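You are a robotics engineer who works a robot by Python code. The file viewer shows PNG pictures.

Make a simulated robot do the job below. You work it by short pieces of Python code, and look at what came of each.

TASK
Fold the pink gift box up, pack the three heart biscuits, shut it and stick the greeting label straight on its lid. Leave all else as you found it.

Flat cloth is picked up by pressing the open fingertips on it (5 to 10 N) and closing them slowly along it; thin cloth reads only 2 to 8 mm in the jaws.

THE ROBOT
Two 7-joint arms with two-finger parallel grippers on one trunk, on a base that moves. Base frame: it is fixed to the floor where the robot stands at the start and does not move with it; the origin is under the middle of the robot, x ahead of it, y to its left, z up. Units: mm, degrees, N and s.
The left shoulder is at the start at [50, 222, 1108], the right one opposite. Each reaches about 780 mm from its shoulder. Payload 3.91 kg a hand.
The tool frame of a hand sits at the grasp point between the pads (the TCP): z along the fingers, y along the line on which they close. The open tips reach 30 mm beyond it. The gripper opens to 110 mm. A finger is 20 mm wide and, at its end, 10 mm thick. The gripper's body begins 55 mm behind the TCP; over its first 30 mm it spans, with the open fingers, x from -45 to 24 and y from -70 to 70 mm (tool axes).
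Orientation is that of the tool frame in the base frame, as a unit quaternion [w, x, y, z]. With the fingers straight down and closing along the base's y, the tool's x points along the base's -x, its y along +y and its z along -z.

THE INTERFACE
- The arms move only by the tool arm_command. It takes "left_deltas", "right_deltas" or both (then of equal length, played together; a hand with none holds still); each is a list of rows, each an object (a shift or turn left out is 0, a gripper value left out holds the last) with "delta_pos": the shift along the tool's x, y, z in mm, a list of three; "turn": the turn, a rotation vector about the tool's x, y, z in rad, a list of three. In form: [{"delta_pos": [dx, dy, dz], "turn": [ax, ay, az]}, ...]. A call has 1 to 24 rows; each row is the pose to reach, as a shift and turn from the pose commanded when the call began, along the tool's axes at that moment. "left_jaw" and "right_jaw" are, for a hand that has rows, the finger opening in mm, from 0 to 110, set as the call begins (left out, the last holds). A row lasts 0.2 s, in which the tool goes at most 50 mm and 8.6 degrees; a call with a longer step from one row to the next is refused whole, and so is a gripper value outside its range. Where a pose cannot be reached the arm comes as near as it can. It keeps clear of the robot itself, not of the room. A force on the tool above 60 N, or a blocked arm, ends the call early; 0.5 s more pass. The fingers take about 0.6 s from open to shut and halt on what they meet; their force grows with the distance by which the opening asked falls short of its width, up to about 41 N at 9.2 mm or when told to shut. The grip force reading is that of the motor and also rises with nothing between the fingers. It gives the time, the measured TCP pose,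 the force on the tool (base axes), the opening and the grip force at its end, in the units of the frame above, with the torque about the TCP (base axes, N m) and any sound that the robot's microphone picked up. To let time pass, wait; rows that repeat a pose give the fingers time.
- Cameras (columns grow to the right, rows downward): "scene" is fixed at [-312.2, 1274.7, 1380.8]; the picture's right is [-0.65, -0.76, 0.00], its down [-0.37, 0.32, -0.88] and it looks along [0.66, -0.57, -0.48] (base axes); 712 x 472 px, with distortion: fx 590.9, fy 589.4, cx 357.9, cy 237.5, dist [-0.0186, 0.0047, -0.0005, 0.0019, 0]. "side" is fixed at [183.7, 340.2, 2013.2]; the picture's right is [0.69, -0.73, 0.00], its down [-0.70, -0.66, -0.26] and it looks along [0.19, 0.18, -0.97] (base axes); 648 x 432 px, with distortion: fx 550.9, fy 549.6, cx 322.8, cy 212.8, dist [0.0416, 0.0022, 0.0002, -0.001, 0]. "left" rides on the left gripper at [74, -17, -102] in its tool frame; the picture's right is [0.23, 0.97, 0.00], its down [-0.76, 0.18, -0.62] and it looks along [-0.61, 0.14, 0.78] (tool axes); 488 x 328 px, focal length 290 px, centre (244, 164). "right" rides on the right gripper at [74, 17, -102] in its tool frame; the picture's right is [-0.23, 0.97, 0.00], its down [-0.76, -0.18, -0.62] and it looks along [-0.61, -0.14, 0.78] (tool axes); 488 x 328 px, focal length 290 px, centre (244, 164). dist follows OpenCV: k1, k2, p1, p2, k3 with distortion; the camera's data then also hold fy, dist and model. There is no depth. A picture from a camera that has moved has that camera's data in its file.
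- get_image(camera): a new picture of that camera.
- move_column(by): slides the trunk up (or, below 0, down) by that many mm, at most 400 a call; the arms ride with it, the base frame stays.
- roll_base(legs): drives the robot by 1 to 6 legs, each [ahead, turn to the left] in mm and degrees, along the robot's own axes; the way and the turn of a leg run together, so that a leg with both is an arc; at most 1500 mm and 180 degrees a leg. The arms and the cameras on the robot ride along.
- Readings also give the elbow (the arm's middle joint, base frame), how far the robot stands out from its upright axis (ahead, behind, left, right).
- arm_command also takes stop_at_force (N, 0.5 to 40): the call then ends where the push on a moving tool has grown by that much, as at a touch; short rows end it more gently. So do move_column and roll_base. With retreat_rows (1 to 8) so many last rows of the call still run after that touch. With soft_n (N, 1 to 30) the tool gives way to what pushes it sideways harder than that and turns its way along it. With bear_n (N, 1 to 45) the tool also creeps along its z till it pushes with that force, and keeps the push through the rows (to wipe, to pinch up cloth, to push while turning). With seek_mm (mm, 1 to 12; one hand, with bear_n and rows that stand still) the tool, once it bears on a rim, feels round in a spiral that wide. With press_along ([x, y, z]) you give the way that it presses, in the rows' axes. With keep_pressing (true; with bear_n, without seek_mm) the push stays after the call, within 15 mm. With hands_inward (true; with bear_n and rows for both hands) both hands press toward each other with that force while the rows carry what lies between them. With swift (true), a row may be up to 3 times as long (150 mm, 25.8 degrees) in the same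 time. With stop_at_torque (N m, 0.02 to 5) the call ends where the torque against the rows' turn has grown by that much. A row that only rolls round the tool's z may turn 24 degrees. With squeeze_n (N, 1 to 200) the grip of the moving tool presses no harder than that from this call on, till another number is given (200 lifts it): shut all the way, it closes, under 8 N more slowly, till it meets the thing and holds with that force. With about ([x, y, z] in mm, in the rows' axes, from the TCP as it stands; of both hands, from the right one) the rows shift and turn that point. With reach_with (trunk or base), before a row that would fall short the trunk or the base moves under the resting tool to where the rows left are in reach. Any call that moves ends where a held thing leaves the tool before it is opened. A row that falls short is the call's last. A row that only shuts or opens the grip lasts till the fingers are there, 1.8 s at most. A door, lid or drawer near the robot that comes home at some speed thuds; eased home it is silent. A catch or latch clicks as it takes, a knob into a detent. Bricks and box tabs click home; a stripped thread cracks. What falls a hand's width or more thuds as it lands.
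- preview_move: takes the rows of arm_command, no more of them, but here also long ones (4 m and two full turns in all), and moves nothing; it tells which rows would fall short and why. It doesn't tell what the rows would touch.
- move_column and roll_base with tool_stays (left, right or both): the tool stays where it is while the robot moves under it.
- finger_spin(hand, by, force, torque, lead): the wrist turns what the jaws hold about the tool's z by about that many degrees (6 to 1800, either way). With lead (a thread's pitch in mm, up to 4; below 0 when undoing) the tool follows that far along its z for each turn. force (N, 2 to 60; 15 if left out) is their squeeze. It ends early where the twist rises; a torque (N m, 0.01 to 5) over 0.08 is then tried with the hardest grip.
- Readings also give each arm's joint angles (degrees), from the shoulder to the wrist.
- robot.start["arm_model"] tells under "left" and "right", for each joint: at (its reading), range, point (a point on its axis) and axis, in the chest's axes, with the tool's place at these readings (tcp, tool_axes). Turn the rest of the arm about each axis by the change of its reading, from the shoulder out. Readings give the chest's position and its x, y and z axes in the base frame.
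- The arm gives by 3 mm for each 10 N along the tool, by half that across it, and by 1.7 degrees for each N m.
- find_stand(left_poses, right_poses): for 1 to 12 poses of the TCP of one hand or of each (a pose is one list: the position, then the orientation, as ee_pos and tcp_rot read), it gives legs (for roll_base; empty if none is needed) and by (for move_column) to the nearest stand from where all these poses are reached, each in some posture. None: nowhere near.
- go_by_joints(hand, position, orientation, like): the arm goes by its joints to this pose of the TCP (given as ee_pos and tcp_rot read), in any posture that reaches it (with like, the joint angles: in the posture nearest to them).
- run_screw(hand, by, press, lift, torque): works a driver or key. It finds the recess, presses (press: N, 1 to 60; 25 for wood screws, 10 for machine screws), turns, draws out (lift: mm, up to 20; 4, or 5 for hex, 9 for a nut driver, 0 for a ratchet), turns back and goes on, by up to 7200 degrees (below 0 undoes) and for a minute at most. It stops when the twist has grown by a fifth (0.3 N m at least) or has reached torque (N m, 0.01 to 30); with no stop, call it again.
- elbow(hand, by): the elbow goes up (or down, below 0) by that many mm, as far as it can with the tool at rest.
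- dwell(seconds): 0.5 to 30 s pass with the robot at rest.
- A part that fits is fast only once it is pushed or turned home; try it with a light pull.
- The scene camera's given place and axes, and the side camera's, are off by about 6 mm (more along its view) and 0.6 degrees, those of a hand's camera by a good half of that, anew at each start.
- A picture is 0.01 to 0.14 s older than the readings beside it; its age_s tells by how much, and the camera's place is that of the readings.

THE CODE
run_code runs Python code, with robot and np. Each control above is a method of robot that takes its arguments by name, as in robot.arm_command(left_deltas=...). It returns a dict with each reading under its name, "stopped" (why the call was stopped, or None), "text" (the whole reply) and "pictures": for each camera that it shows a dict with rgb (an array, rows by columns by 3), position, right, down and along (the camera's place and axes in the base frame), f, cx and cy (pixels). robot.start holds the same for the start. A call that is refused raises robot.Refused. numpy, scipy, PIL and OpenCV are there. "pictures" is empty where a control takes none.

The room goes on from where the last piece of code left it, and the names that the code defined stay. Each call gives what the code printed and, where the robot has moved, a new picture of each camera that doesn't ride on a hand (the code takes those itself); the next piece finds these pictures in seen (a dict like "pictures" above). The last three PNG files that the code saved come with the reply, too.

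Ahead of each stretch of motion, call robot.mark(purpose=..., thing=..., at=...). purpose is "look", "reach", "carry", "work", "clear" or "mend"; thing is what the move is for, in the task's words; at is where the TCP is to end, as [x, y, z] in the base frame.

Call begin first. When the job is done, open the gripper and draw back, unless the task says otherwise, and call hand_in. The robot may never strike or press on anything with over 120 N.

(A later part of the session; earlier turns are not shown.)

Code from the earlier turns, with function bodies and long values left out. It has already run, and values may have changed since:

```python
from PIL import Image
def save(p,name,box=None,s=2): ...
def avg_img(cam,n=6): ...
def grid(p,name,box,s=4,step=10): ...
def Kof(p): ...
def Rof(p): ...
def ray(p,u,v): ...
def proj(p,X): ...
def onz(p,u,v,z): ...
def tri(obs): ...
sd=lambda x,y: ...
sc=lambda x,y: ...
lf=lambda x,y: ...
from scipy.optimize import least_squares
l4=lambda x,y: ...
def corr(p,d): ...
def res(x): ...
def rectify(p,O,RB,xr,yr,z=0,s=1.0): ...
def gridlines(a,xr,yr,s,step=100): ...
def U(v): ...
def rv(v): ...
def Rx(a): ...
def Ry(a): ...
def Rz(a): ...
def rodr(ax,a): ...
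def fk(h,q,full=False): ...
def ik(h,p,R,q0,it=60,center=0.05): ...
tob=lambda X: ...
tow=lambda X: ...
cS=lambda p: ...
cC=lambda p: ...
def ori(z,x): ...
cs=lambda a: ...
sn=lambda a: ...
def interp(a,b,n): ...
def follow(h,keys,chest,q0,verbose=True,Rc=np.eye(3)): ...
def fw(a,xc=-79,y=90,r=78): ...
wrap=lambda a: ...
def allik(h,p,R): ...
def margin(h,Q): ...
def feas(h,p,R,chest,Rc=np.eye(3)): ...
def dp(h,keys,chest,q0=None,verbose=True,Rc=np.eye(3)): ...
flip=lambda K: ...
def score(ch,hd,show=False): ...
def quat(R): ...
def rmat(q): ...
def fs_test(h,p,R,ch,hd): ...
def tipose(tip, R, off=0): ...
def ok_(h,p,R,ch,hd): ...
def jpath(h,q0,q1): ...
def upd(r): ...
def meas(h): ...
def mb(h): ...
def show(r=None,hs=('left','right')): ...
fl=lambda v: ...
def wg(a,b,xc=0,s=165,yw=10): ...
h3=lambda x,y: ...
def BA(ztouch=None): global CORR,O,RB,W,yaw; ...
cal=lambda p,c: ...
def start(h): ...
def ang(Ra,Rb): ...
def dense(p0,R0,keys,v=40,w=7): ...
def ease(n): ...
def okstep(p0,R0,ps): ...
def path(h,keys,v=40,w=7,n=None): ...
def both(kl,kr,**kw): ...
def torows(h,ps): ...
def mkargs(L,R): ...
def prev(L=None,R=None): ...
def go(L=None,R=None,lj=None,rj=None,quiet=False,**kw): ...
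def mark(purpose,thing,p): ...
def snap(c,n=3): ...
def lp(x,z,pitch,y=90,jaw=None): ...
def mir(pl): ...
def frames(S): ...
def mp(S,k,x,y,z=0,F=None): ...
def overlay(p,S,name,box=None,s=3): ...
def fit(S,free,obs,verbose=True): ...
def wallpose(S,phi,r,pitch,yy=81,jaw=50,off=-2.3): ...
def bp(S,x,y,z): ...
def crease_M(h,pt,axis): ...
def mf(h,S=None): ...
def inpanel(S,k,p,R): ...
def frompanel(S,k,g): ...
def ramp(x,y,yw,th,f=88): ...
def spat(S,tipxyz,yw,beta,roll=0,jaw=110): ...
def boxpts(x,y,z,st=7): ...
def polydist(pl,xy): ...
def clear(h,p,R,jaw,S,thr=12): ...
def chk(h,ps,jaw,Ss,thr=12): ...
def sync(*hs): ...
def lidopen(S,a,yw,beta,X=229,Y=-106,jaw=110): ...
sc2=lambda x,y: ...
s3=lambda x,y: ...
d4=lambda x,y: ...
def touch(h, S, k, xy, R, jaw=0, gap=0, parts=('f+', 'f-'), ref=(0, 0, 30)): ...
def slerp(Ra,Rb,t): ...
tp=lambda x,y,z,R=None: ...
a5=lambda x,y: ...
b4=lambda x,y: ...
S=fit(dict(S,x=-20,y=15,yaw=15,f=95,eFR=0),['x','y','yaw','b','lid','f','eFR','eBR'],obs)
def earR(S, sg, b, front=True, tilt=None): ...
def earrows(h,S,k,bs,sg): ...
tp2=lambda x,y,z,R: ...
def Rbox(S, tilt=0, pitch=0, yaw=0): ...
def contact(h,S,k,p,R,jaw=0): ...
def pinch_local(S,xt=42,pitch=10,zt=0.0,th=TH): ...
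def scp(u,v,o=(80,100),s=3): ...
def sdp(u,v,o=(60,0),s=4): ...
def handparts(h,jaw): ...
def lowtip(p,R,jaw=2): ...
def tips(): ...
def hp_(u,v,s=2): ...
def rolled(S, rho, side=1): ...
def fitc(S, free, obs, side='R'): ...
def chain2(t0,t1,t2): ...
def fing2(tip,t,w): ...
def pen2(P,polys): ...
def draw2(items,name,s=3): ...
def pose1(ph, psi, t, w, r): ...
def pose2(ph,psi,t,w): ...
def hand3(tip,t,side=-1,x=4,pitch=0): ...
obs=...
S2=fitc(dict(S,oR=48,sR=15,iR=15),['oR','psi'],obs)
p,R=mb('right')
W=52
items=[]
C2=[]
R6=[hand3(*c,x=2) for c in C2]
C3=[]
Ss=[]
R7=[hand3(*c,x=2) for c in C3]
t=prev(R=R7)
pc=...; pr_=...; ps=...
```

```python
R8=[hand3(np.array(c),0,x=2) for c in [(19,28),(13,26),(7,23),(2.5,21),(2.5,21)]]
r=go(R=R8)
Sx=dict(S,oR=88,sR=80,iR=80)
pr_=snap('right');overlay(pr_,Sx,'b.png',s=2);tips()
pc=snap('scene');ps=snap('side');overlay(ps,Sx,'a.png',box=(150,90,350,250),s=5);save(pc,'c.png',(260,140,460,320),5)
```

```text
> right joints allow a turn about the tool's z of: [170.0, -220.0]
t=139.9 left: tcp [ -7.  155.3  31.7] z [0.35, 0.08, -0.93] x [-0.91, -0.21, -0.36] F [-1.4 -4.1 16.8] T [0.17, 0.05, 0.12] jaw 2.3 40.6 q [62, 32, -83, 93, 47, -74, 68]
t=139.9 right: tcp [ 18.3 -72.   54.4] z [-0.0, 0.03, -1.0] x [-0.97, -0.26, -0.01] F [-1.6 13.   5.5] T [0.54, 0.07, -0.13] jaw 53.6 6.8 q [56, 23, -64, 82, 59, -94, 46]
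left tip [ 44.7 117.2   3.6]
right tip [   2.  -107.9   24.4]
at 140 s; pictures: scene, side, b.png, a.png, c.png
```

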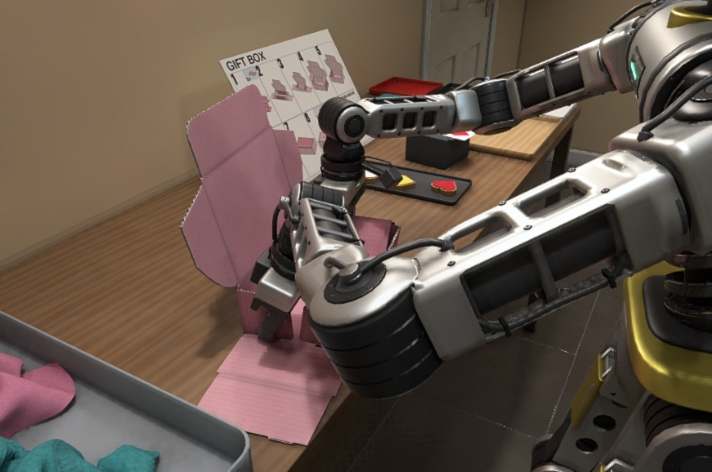

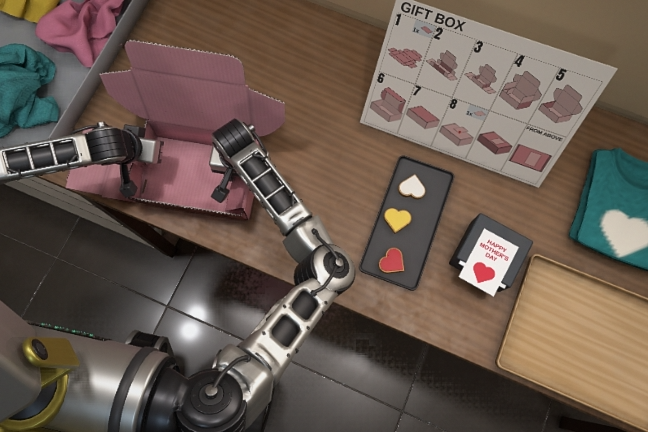

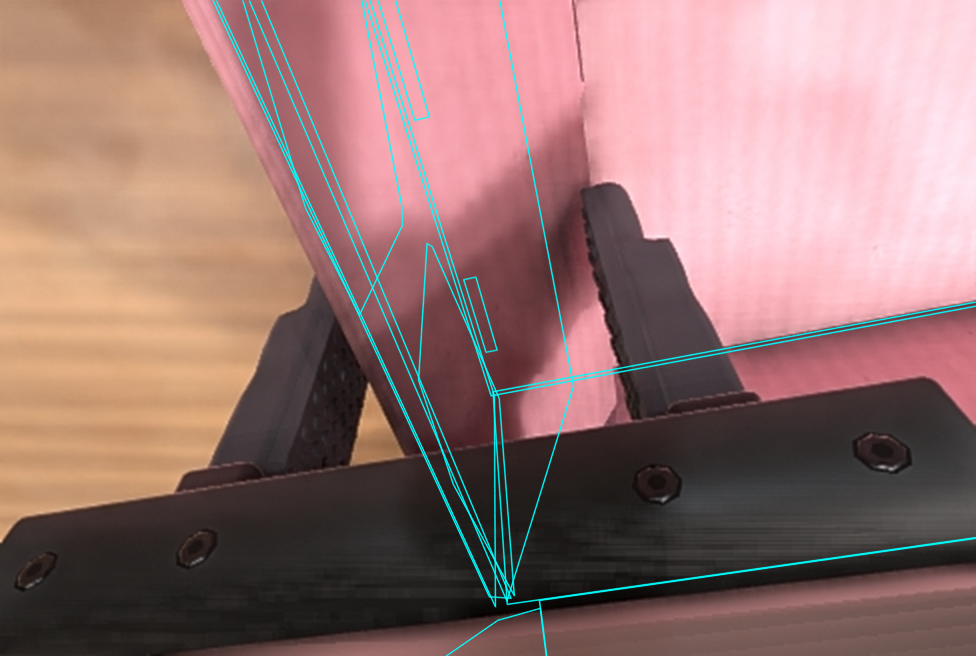

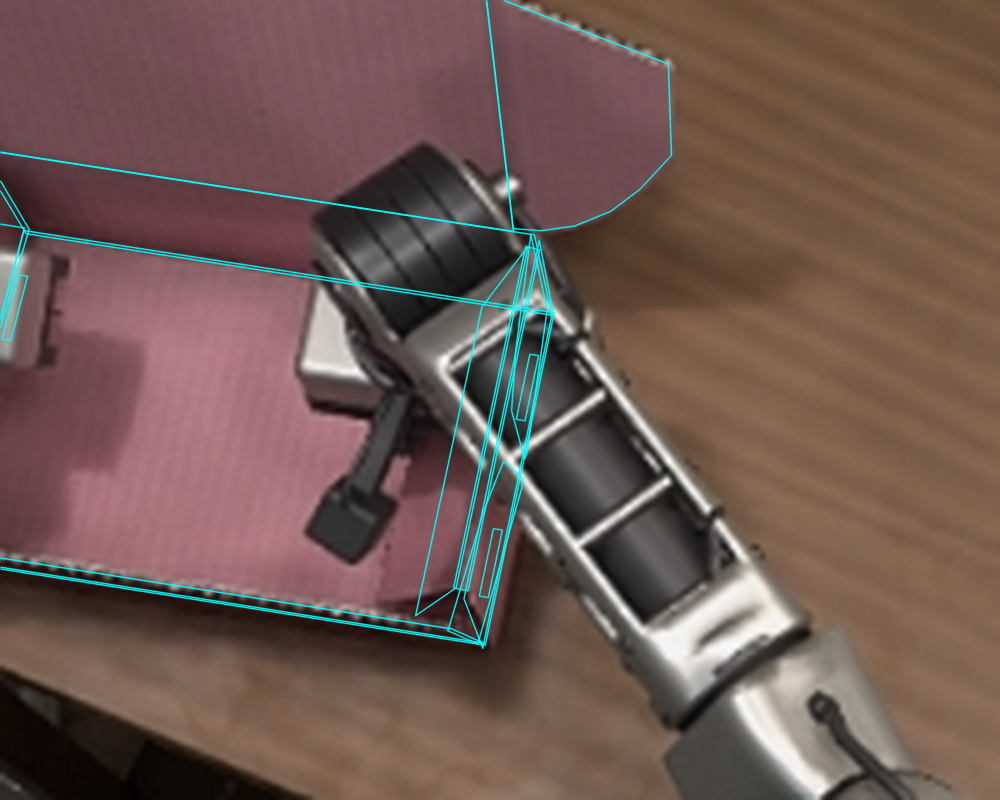

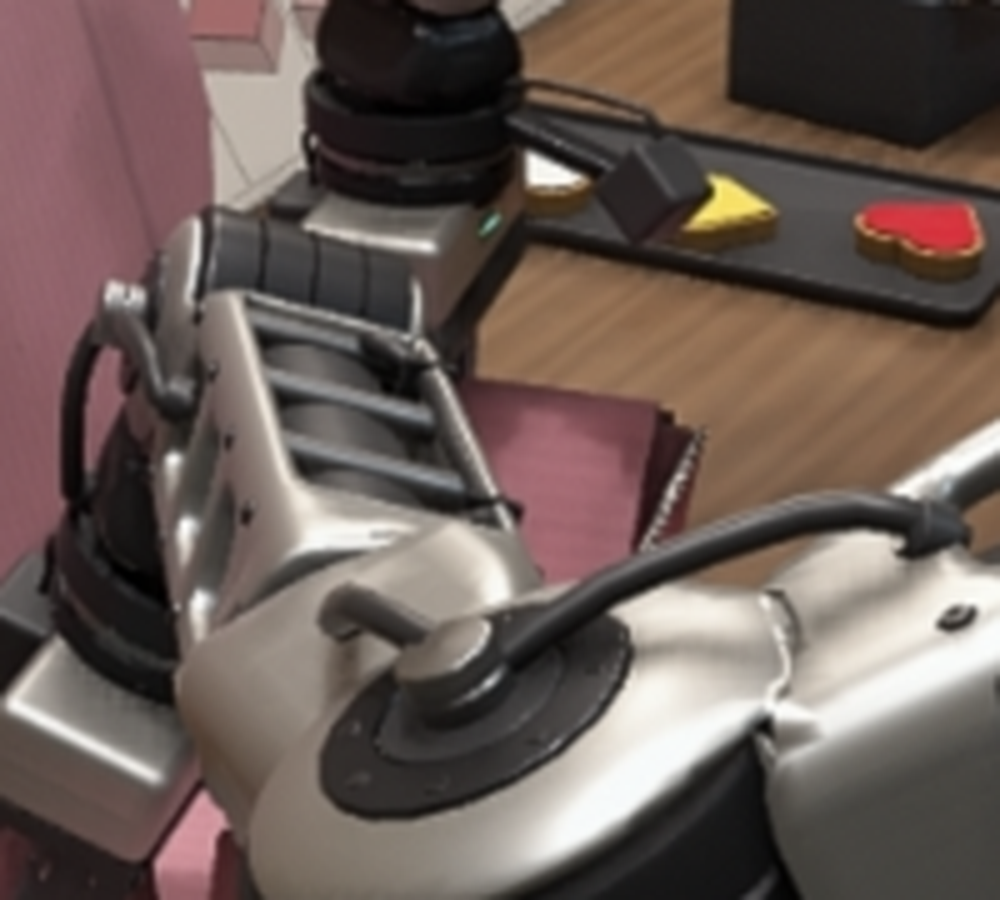

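```python
def enh(p,name,box,s,g=None):
    a=np.array(Image.fromarray(p['rgb']).crop(box).resize(((box[2]-box[0])*s,(box[3]-box[1])*s),Image.BICUBIC)).astype(float)
    lo,hi=np.percentile(a,[0.5,99.5]);a=np.clip((a-lo)/(hi-lo),0,1)**(g or 1);Image.fromarray((a*255).astype(np.uint8)).save(name)
pr_=snap('right',6);ps=snap('side',6);pc=snap('scene',6)
enh(pr_,'a.png',(70,0,350,240),4);enh(ps,'b.png',(205,180,275,235),16,0.7);enh(pc,'c.png',(340,200,415,270),14,0.7)
r=upd(robot.dwell(seconds=0.5)) if False else None
```

```text
at 140 s; pictures: a.png, b.png, c.png
```

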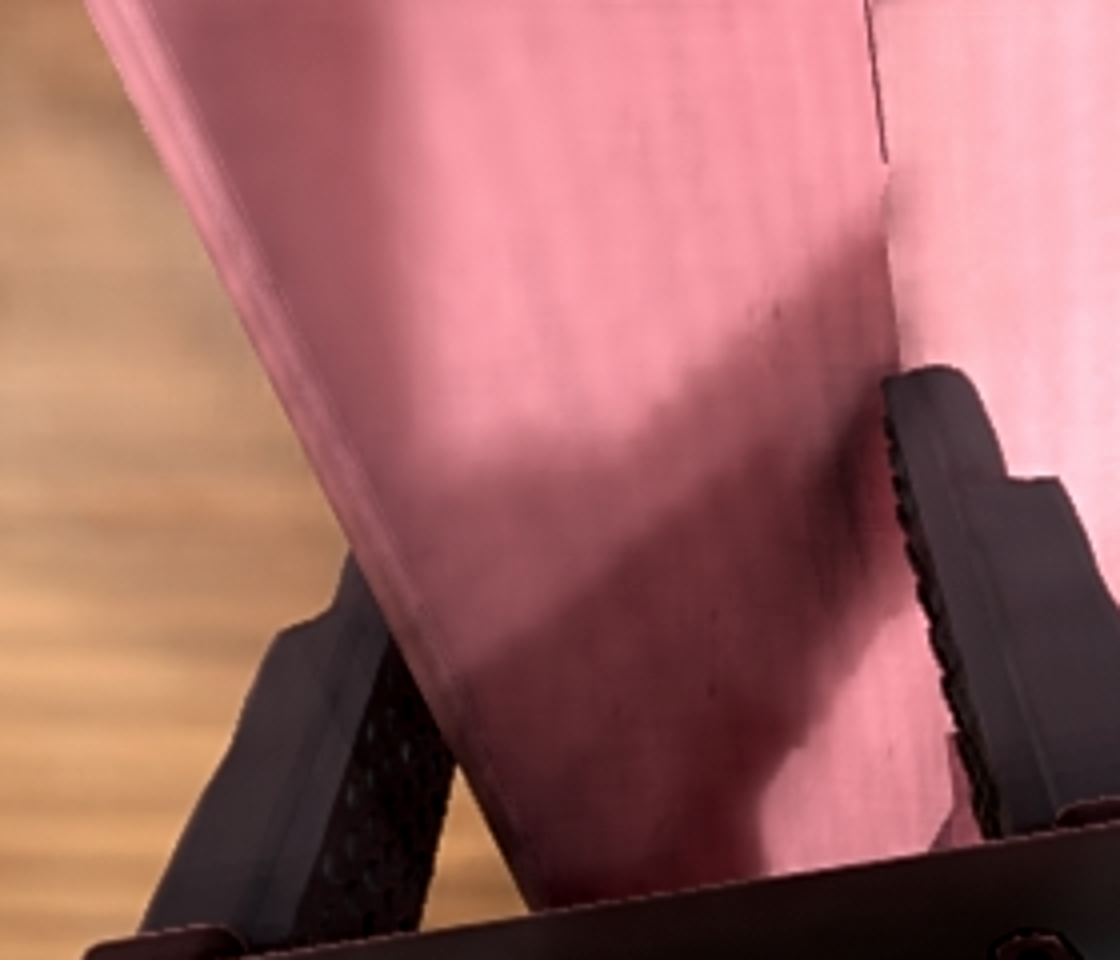

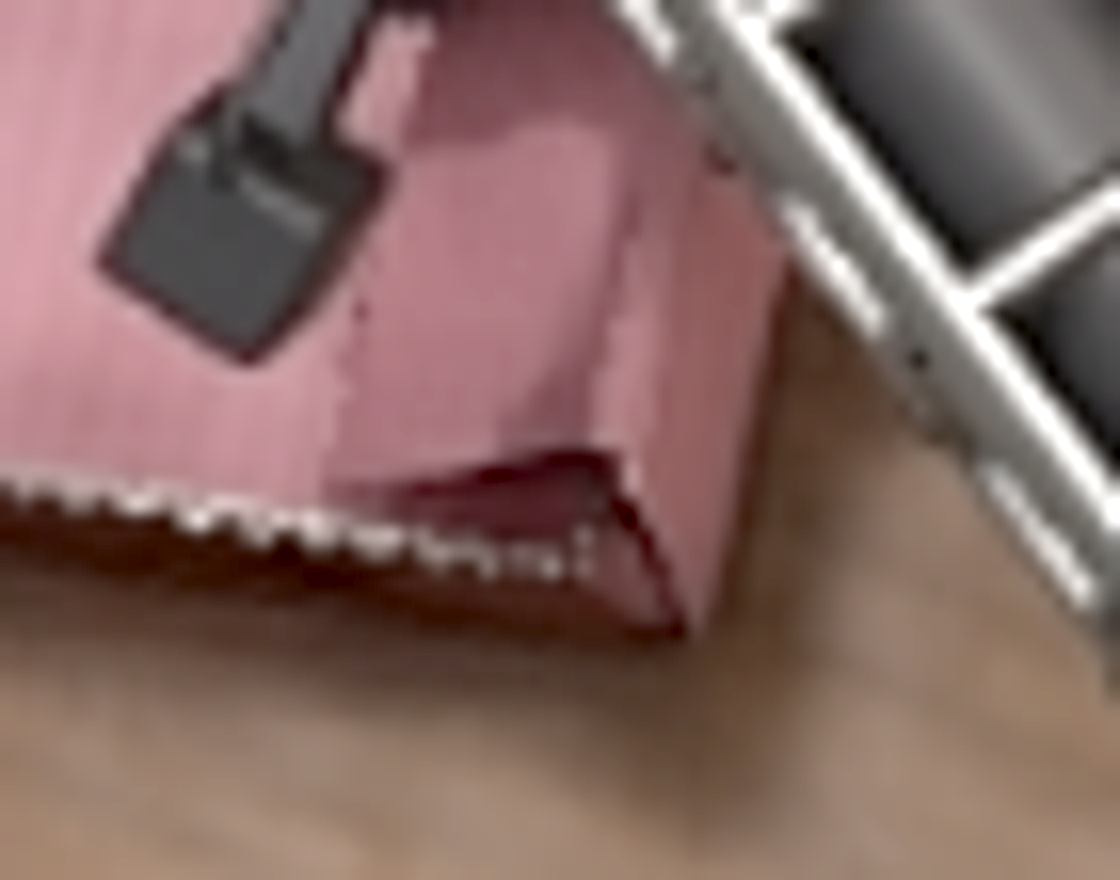

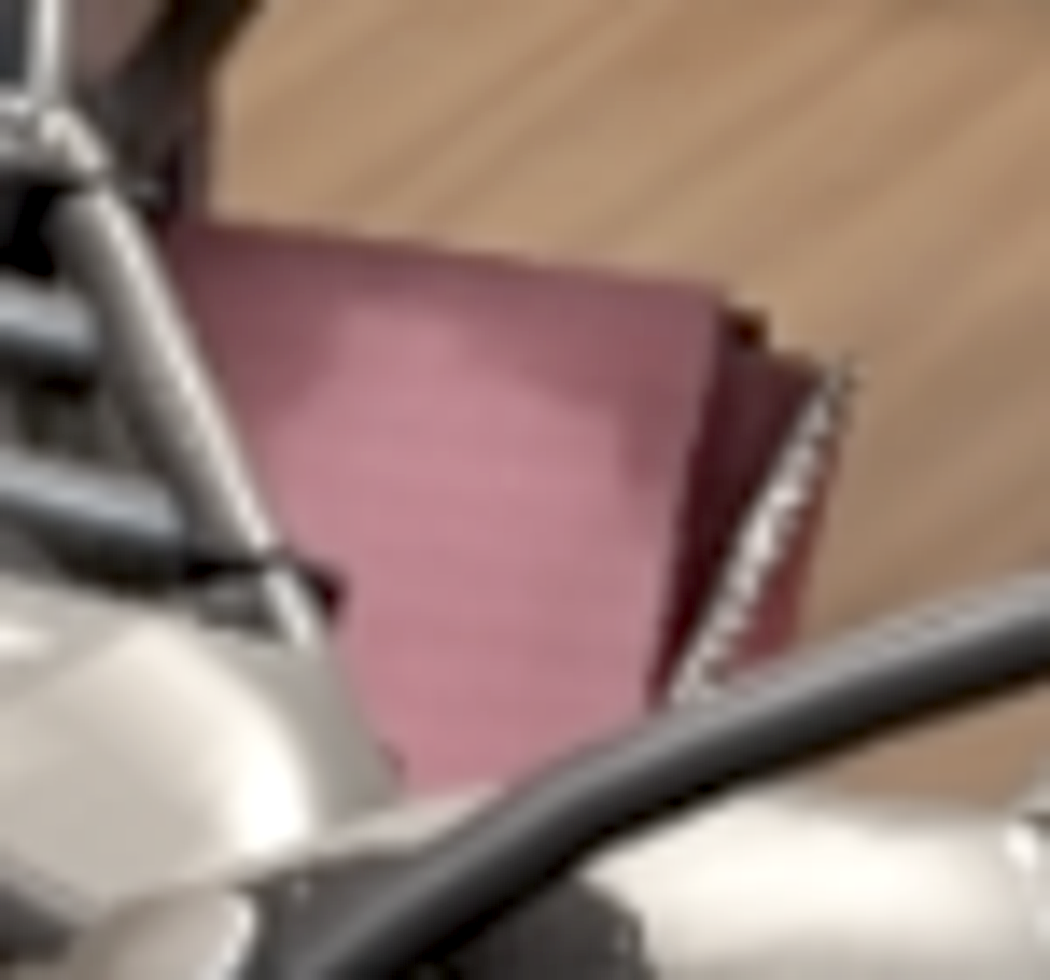

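```python
def px(u,v,o,s): return (o[0]+(u+0.5)/s-0.5,o[1]+(v+0.5)/s-0.5)
def fitg(S,free,obs,lines=(),reg=0.01):
    x0=[S[k] for k in free]
    def res(x):
        S2=dict(S);S2.update(zip(free,fl(x)));F=frames(S2);o=[proj(p,tow(mp(S2,k,*xy,F=F)))[0]-uv for p,k,xy,uv in obs]
        for p,k,a,b,uv in lines:
            A,B=proj(p,[tow(mp(S2,k,*a,F=F)),tow(mp(S2,k,*b,F=F))]);d=U(B-A);e=np.array(uv)-A;o.append([d[0]*e[1]-d[1]*e[0]])
        return np.concatenate(o+[(x-x0)*reg])
    s=least_squares(res,x0,loss='soft_l1');S2=dict(S);S2.update(zip(free,fl(s.x)))
    print({k:round(S2[k],1) for k in free},'res',np.linalg.norm(s.fun[:2*len(obs)].reshape(-1,2),axis=1),s.fun[2*len(obs):2*len(obs)+len(lines)]);return S2
o1=(205,180);o2=(340,200);o3=(70,0)
obs=[(ps,'oR',(-80.3,-122,-2),px(692,634,o1,16)),(ps,'iR',(-76.5,-208,-2),px(590,450,o1,16)),(ps,'iR',(-73,-284.5,-2),px(325,490,o1,16)),(ps,'f',(-157,-121,-1),px(590,570,o1,16)),
     (pc,'iR',(-76.5,-208,-2),px(720,295,o2,14)),(pc,'f',(-157,-121,-1),px(850,365,o2,14)),(pr_,'iR',(-26,-287,-2),px(887,163,o3,4))]
lines=[(pr_,'iR',(-20,-284.5,-2),(20,-284.5,-2),px(900,360,o3,4)),(pr_,'oR',(-30,-202,-2),(30,-202,-2),px(85,0,o3,4)),(pr_,'oR',(-30,-202,-2),(30,-202,-2),px(535,910,o3,4)),
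       (pr_,'iR',(-30,-208,-2),(30,-208,-2),px(160,0,o3,4)),(pr_,'iR',(-30,-208,-2),(30,-208,-2),px(470,690,o3,4)),(pr_,'base',(79,-60,0),(79,0,0),hp_(976,305))]
S2=fitg(dict(S,oR=88,sR=72,iR=72),['x','y','yaw','oR','sR','iR','f'],obs,lines)
overlay(pr_,S2,'b.png',s=2);overlay(ps,S2,'a.png',box=(50,20,350,250),s=4)
P=chain2(S2['oR'],S2['sR'],S2['iR']);print(P)
```

```text
{'x': -12.3, 'y': 30.1, 'yaw': 14.3, 'oR': 88.4, 'sR': 45.9, 'iR': 100.7, 'f': 82.3} res [1.4 0.6 1.  0.6 1.9 1.1 5.9] [-0.2  0.3 -1.  -0.1  0.6  2.3]
[[ 0.  -1. ]
 [-2.3 79. ]
 [ 1.9 83.3]
 [45.7 20.5]]
at 140 s; pictures: b.png, a.png
```

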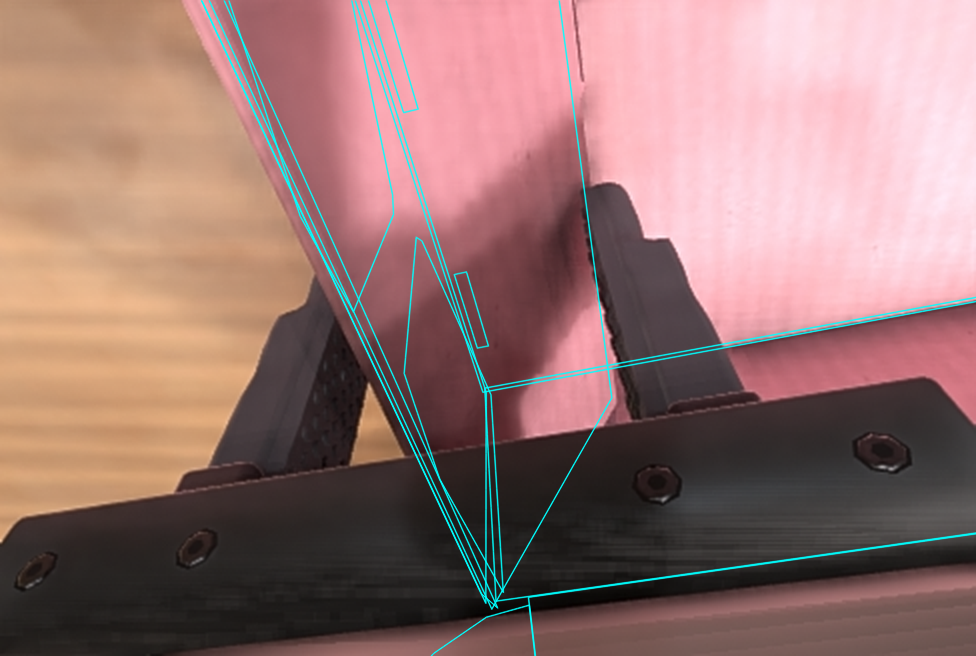

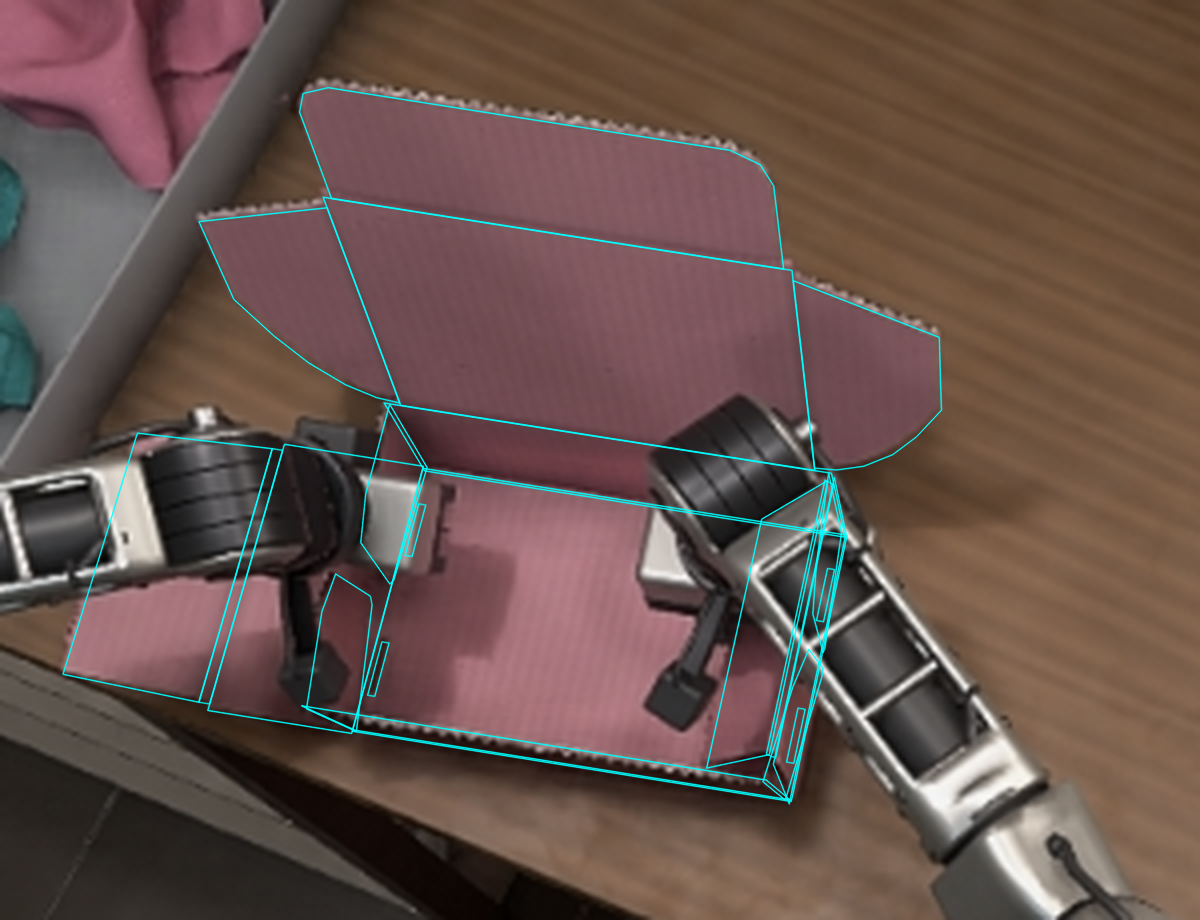

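```python
S.update(x=S2['x'],y=S2['y'],yaw=S2['yaw'],f=80.5)
R9=[hand3(np.array(c),t,x=3) for c,t in [((13,24),0),((20,30),1),((22.5,40),6),((22.5,49),12),((22,54),15)]]
mark('mend','right side wall of the gift box',R9[-1][0])
r=go(R=R9)
S.update(oR=88,sR=50,iR=68)
pr_=snap('right',5);overlay(pr_,S,'b.png',s=2);tips()
pc=snap('scene',5);ps=snap('side',5);overlay(ps,S,'a.png',box=(100,110,300,250),s=6);overlay(pc,S,'c.png',box=(260,140,460,320),s=5)
```

```text
STOPPED: stopped in row 4 (right hand): the held thing left the tool; the commanded pose is now the measured one
  > right joints allow a turn about the tool's z of: [150.0, -220.0]
  > stopped in row 4 (right hand): the held thing left the tool; the commanded pose is now the measured one
t=141.0 left: tcp [ -5.6 155.7  32.2] z [0.34, 0.08, -0.94] x [-0.91, -0.21, -0.35] F [ 0.3 -0.7  0.4] T [-0.02, 0.22, 0.02] jaw 2.3 41.0 q [62, 32, -83, 93, 47, -74, 68]
t=141.0 right: tcp [ 15.6 -68.   57.5] z [-0.01, 0.02, -1.0] x [-0.97, -0.25, 0.0] F [1.  1.  0.4] T [0.07, 0.04, -0.05] jaw 52.2 0.9 q [56, 22, -64, 83, 59, -96, 48]
left tip [ 48.  119.8   4.1]
right tip [   2.7 -101.3   27.5]
at 141 s; pictures: scene, side, b.png, a.png, c.png
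```

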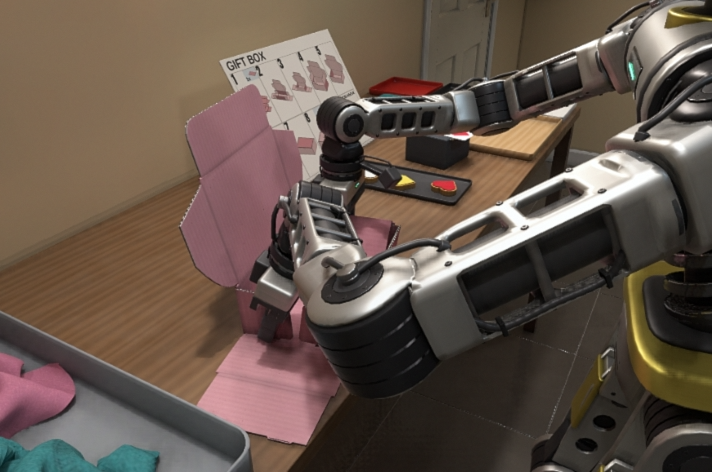

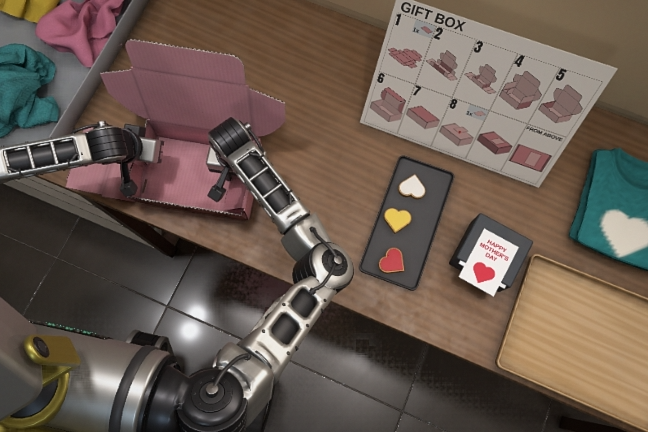

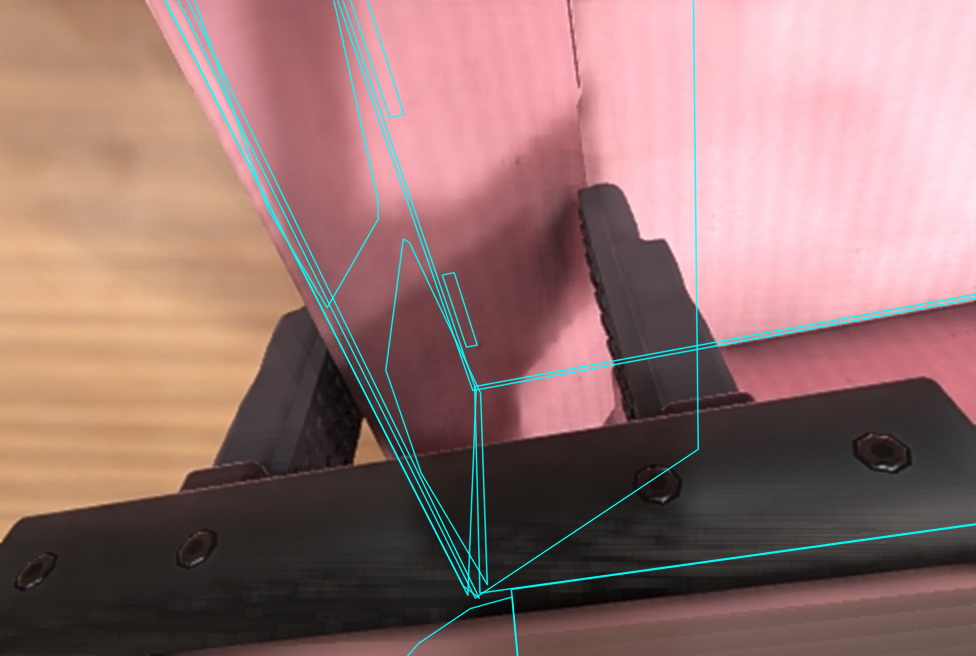

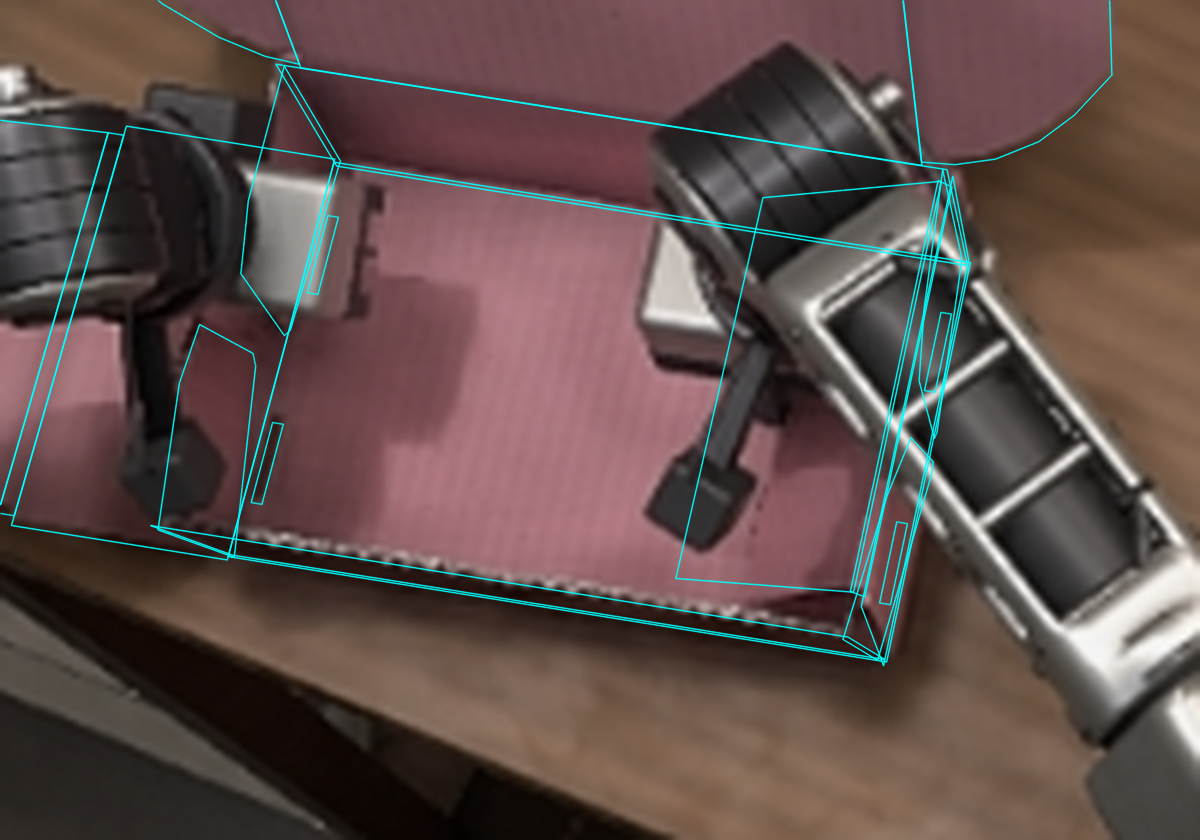

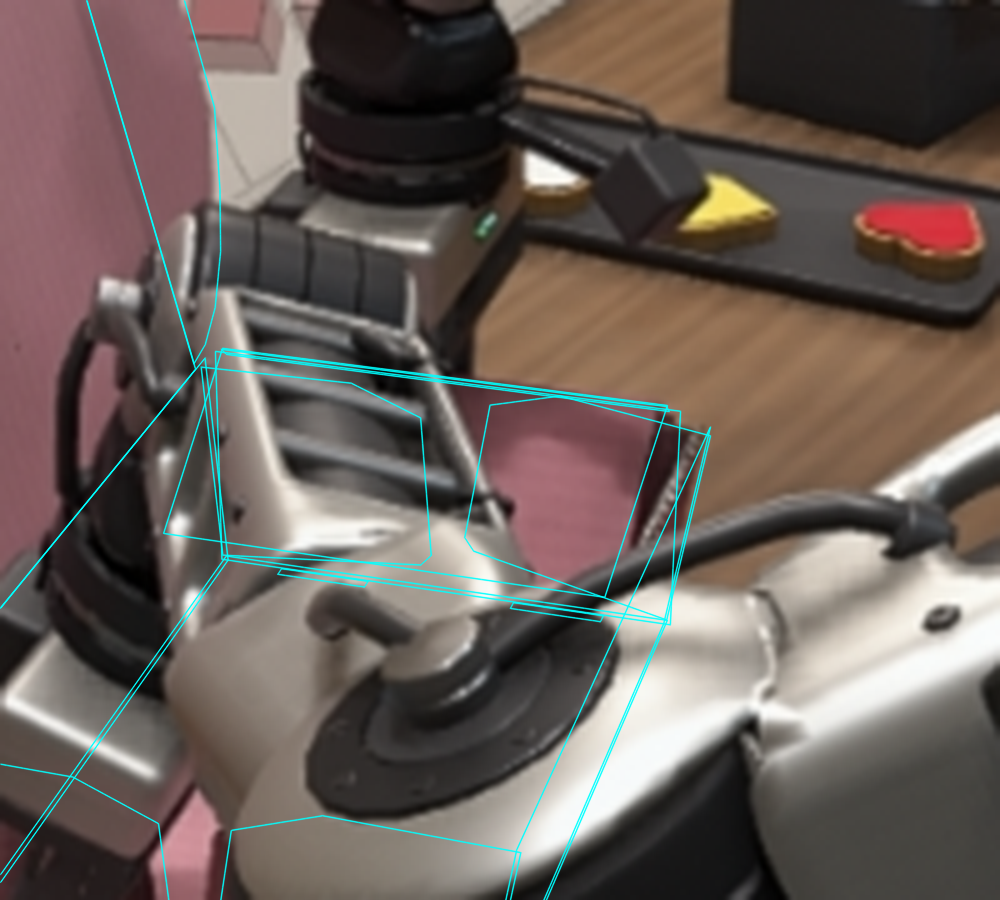

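```python
sync('left','right');S['x']+=1.8;S['y']+=0.3;S.update(f=81,sR=52,iR=90)
p0,R0=mb('left')
RE=Rbox(S,0,0,-90);print(RE[:,0])
keys=[(p0+[0,0,30]+Rz(S['yaw'])@[-6,0,0],R0),tp2(18,122,92,Rbox(S,0,10,-8)),tp2(4,124,104,Rbox(S,0,2,-50)),tp2(0,124,90,RE)]
L7=path('left',keys,v=35,w=8)
Sx=dict(S,b=80,eBL=86)
chk('left',L7,71,Sx,thr=9);t=prev(L=L7)
if 'every row' in t:
    mark('mend','left ears, to set the front and back walls upright',L7[-1][0])
    r=go(L=L7,lj=71)
    S.update(b=80,eBL=86)
    pl=snap('left',5);overlay(pl,S,'b.png',s=2);tips()
    pc=snap('scene',5);ps=snap('side',5);overlay(ps,S,'a.png',box=(80,20,300,250),s=5);overlay(pc,S,'c.png',box=(160,60,460,420),s=3)
```

```text
[-0.2  1.   0. ]
PREVIEW 16 0 every row is in reach
  > left joints allow a turn about the tool's z of: [140.0, -200.0]
t=145.2 left: tcp [-43.1 151.4 117.8] z [0.0, 0.0, -1.0] x [-0.25, 0.97, 0.0] F [-0.3 -0.3  0. ] T [-0.01, 0.0, 0.02] jaw 71.1 0.1 q [75, 32, -82, 93, 78, -90, -26]
t=145.2 right: tcp [ 15.9 -68.3  57.2] z [-0.01, 0.02, -1.0] x [-0.97, -0.25, 0.0] F [-0.2 -0.2  1.6] T [0.05, -0.02, 0.03] jaw 52.2 0.8 q [56, 22, -64, 83, 59, -96, 48]
left tip [ -1.8 125.3  87.8]
right tip [   1.1 -101.5   27.2]
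at 145 s; pictures: scene, side, b.png, a.png, c.png
```

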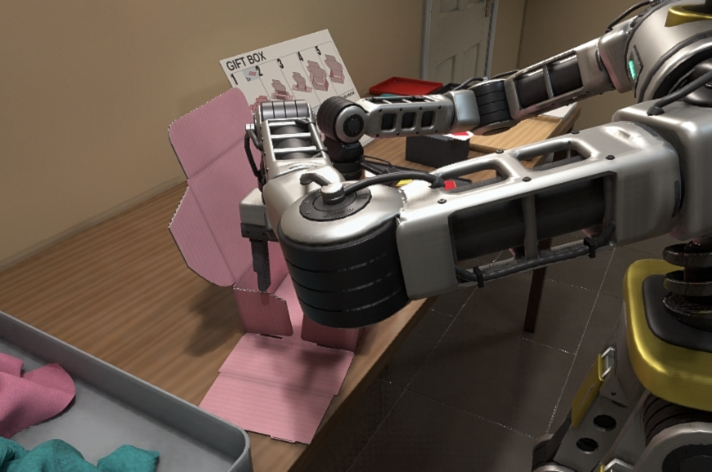

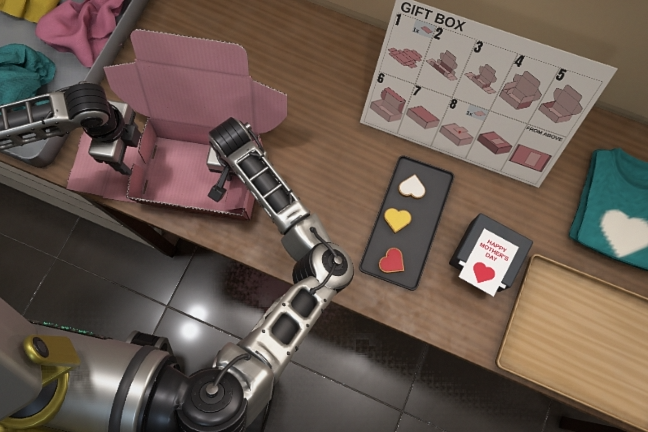

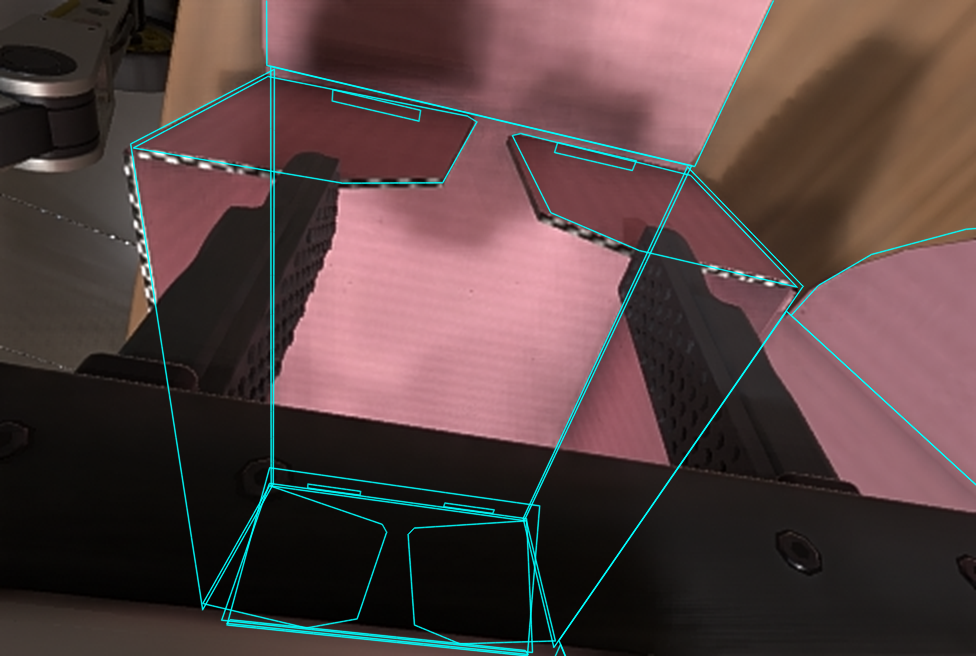

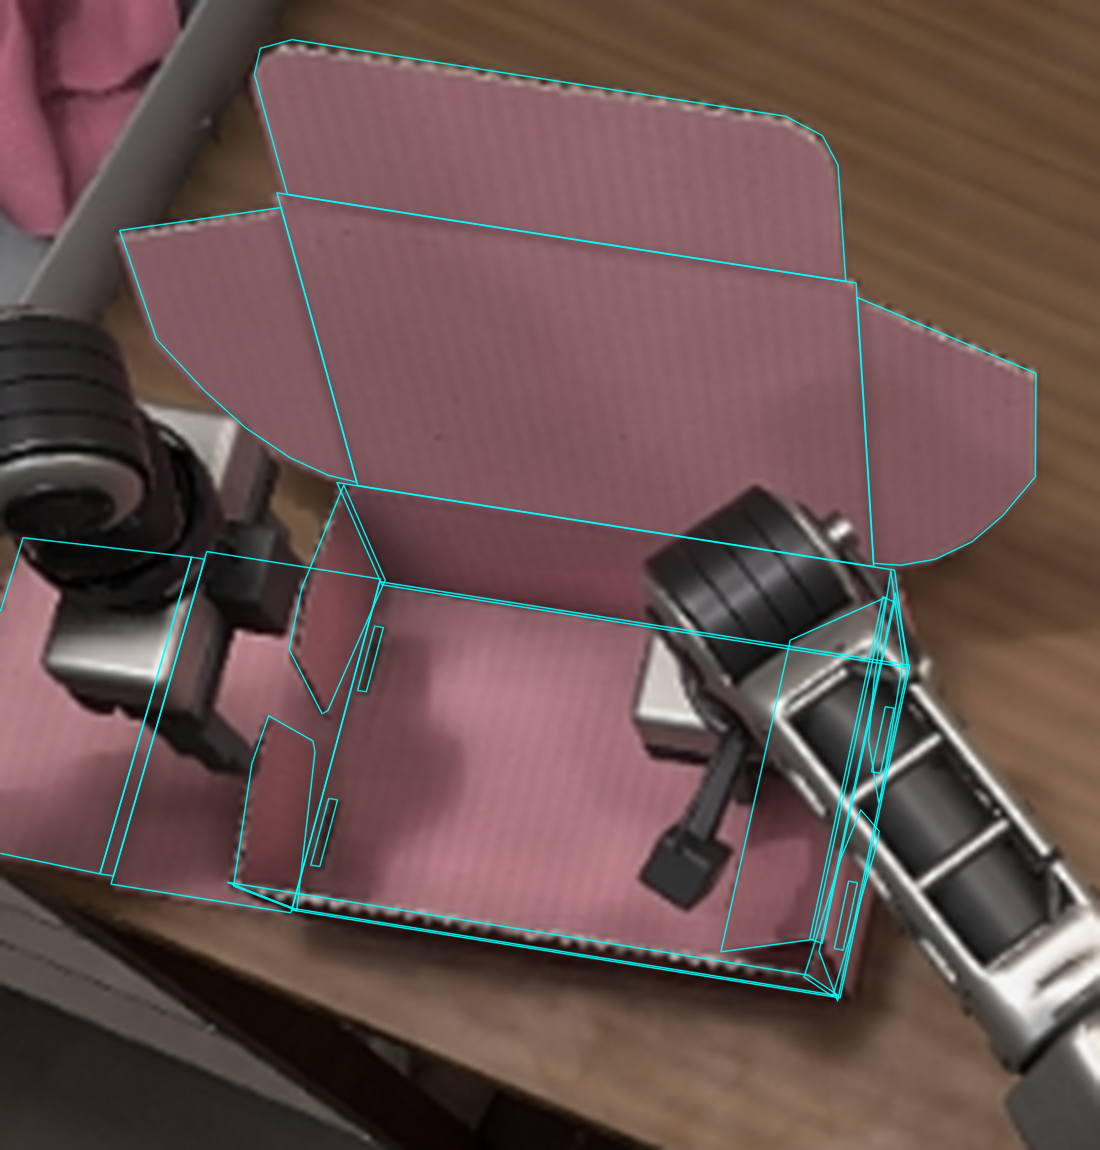

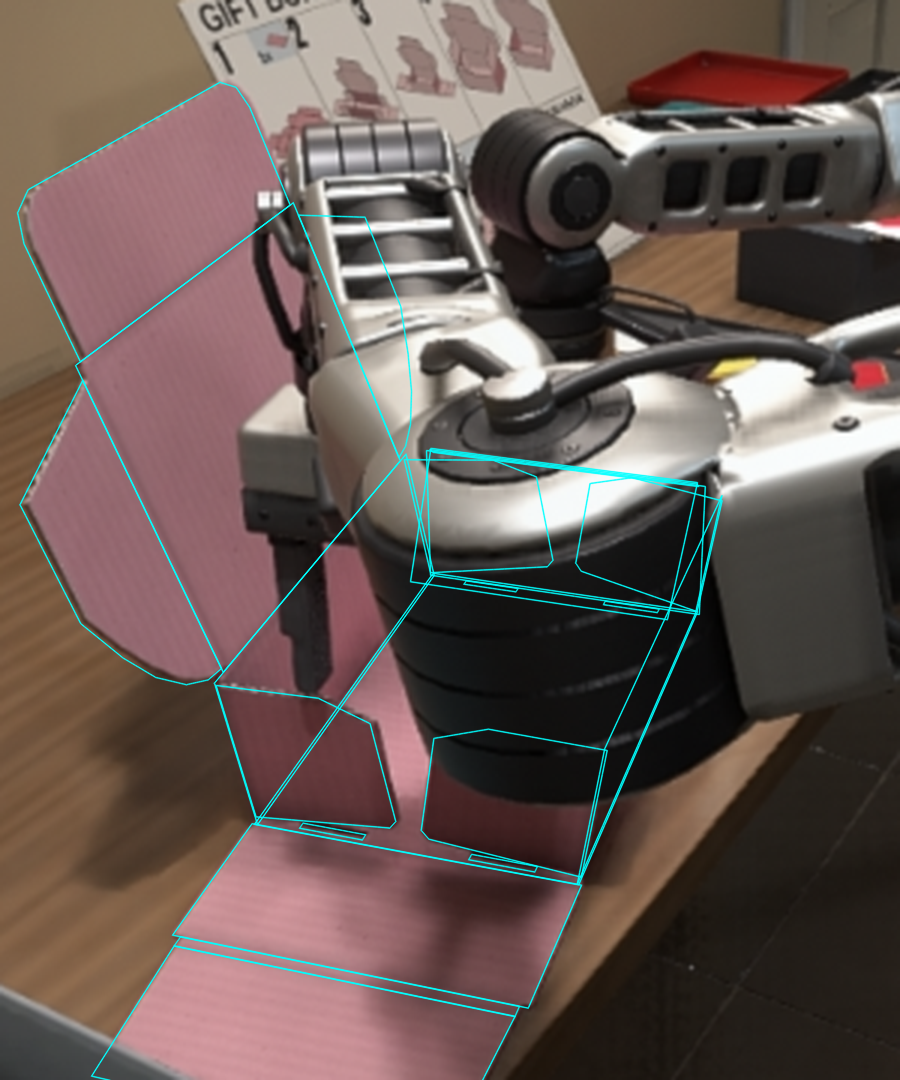

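```python
sync('left');S.update(b=80.7,f=80.7)
L8=[tp2(0,124,z,RE) for z in (81,76,72.5)]
mark('work','left ears, to set the front and back walls upright',L8[-1][0])
r=go(L=L8);tips()
if not r['stopped']:
    r=go(L=[tp2(0,124,z,RE) for z in (68,66,66)],lj=54);tips()
Sx=dict(S,b=87.5,f=87.5,sR=75,iR=68)
pl=snap('left',5);overlay(pl,Sx,'b.png',s=2)
pr_=snap('right',5);overlay(pr_,Sx,'c.png',s=2);ps=snap('side',5);overlay(ps,Sx,'a.png',box=(80,20,300,250),s=5)
```

```text
> left joints allow a turn about the tool's z of: [140.0, -210.0]
t=146.1 left: tcp [-40.7 149.  107.7] z [0.0, -0.0, -1.0] x [-0.25, 0.97, -0.0] F [-1.7  0.7  5.7] T [0.03, -0.03, 0.0] jaw 71.2 0.2 q [74, 32, -83, 92, 77, -89, -27]
t=146.1 right: tcp [ 15.7 -68.4  57.3] z [-0.01, 0.02, -1.0] x [-0.97, -0.25, 0.0] F [0.8 0.7 1.3] T [0.02, 0.0, 0.04] jaw 52.2 0.5 q [56, 22, -64, 83, 59, -96, 48]
left tip [  0.1 122.3  77.7]
right tip [   1.  -101.6   27.3]
  > left joints allow a turn about the tool's z of: [140.0, -210.0]
t=147.2 left: tcp [-39.8 149.4 102.7] z [0.01, -0.0, -1.0] x [-0.25, 0.97, -0.01] F [-2.2  0.7 10.7] T [0.04, -0.05, 0.02] jaw 53.3 0.2 q [74, 32, -83, 92, 76, -88, -27]
t=147.2 right: tcp [ 15.4 -69.6  56.5] z [-0.01, 0.02, -1.0] x [-0.97, -0.25, 0.0] F [0.5 0.6 0.2] T [0.07, 0.01, 0.05] jaw 52.2 1.2 q [56, 22, -64, 83, 59, -96, 48]
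left tip [  1.2 122.4  72.7]
right tip [   0.3 -102.7   26.5]
at 147 s; pictures: scene, side, b.png, c.png, a.png
```

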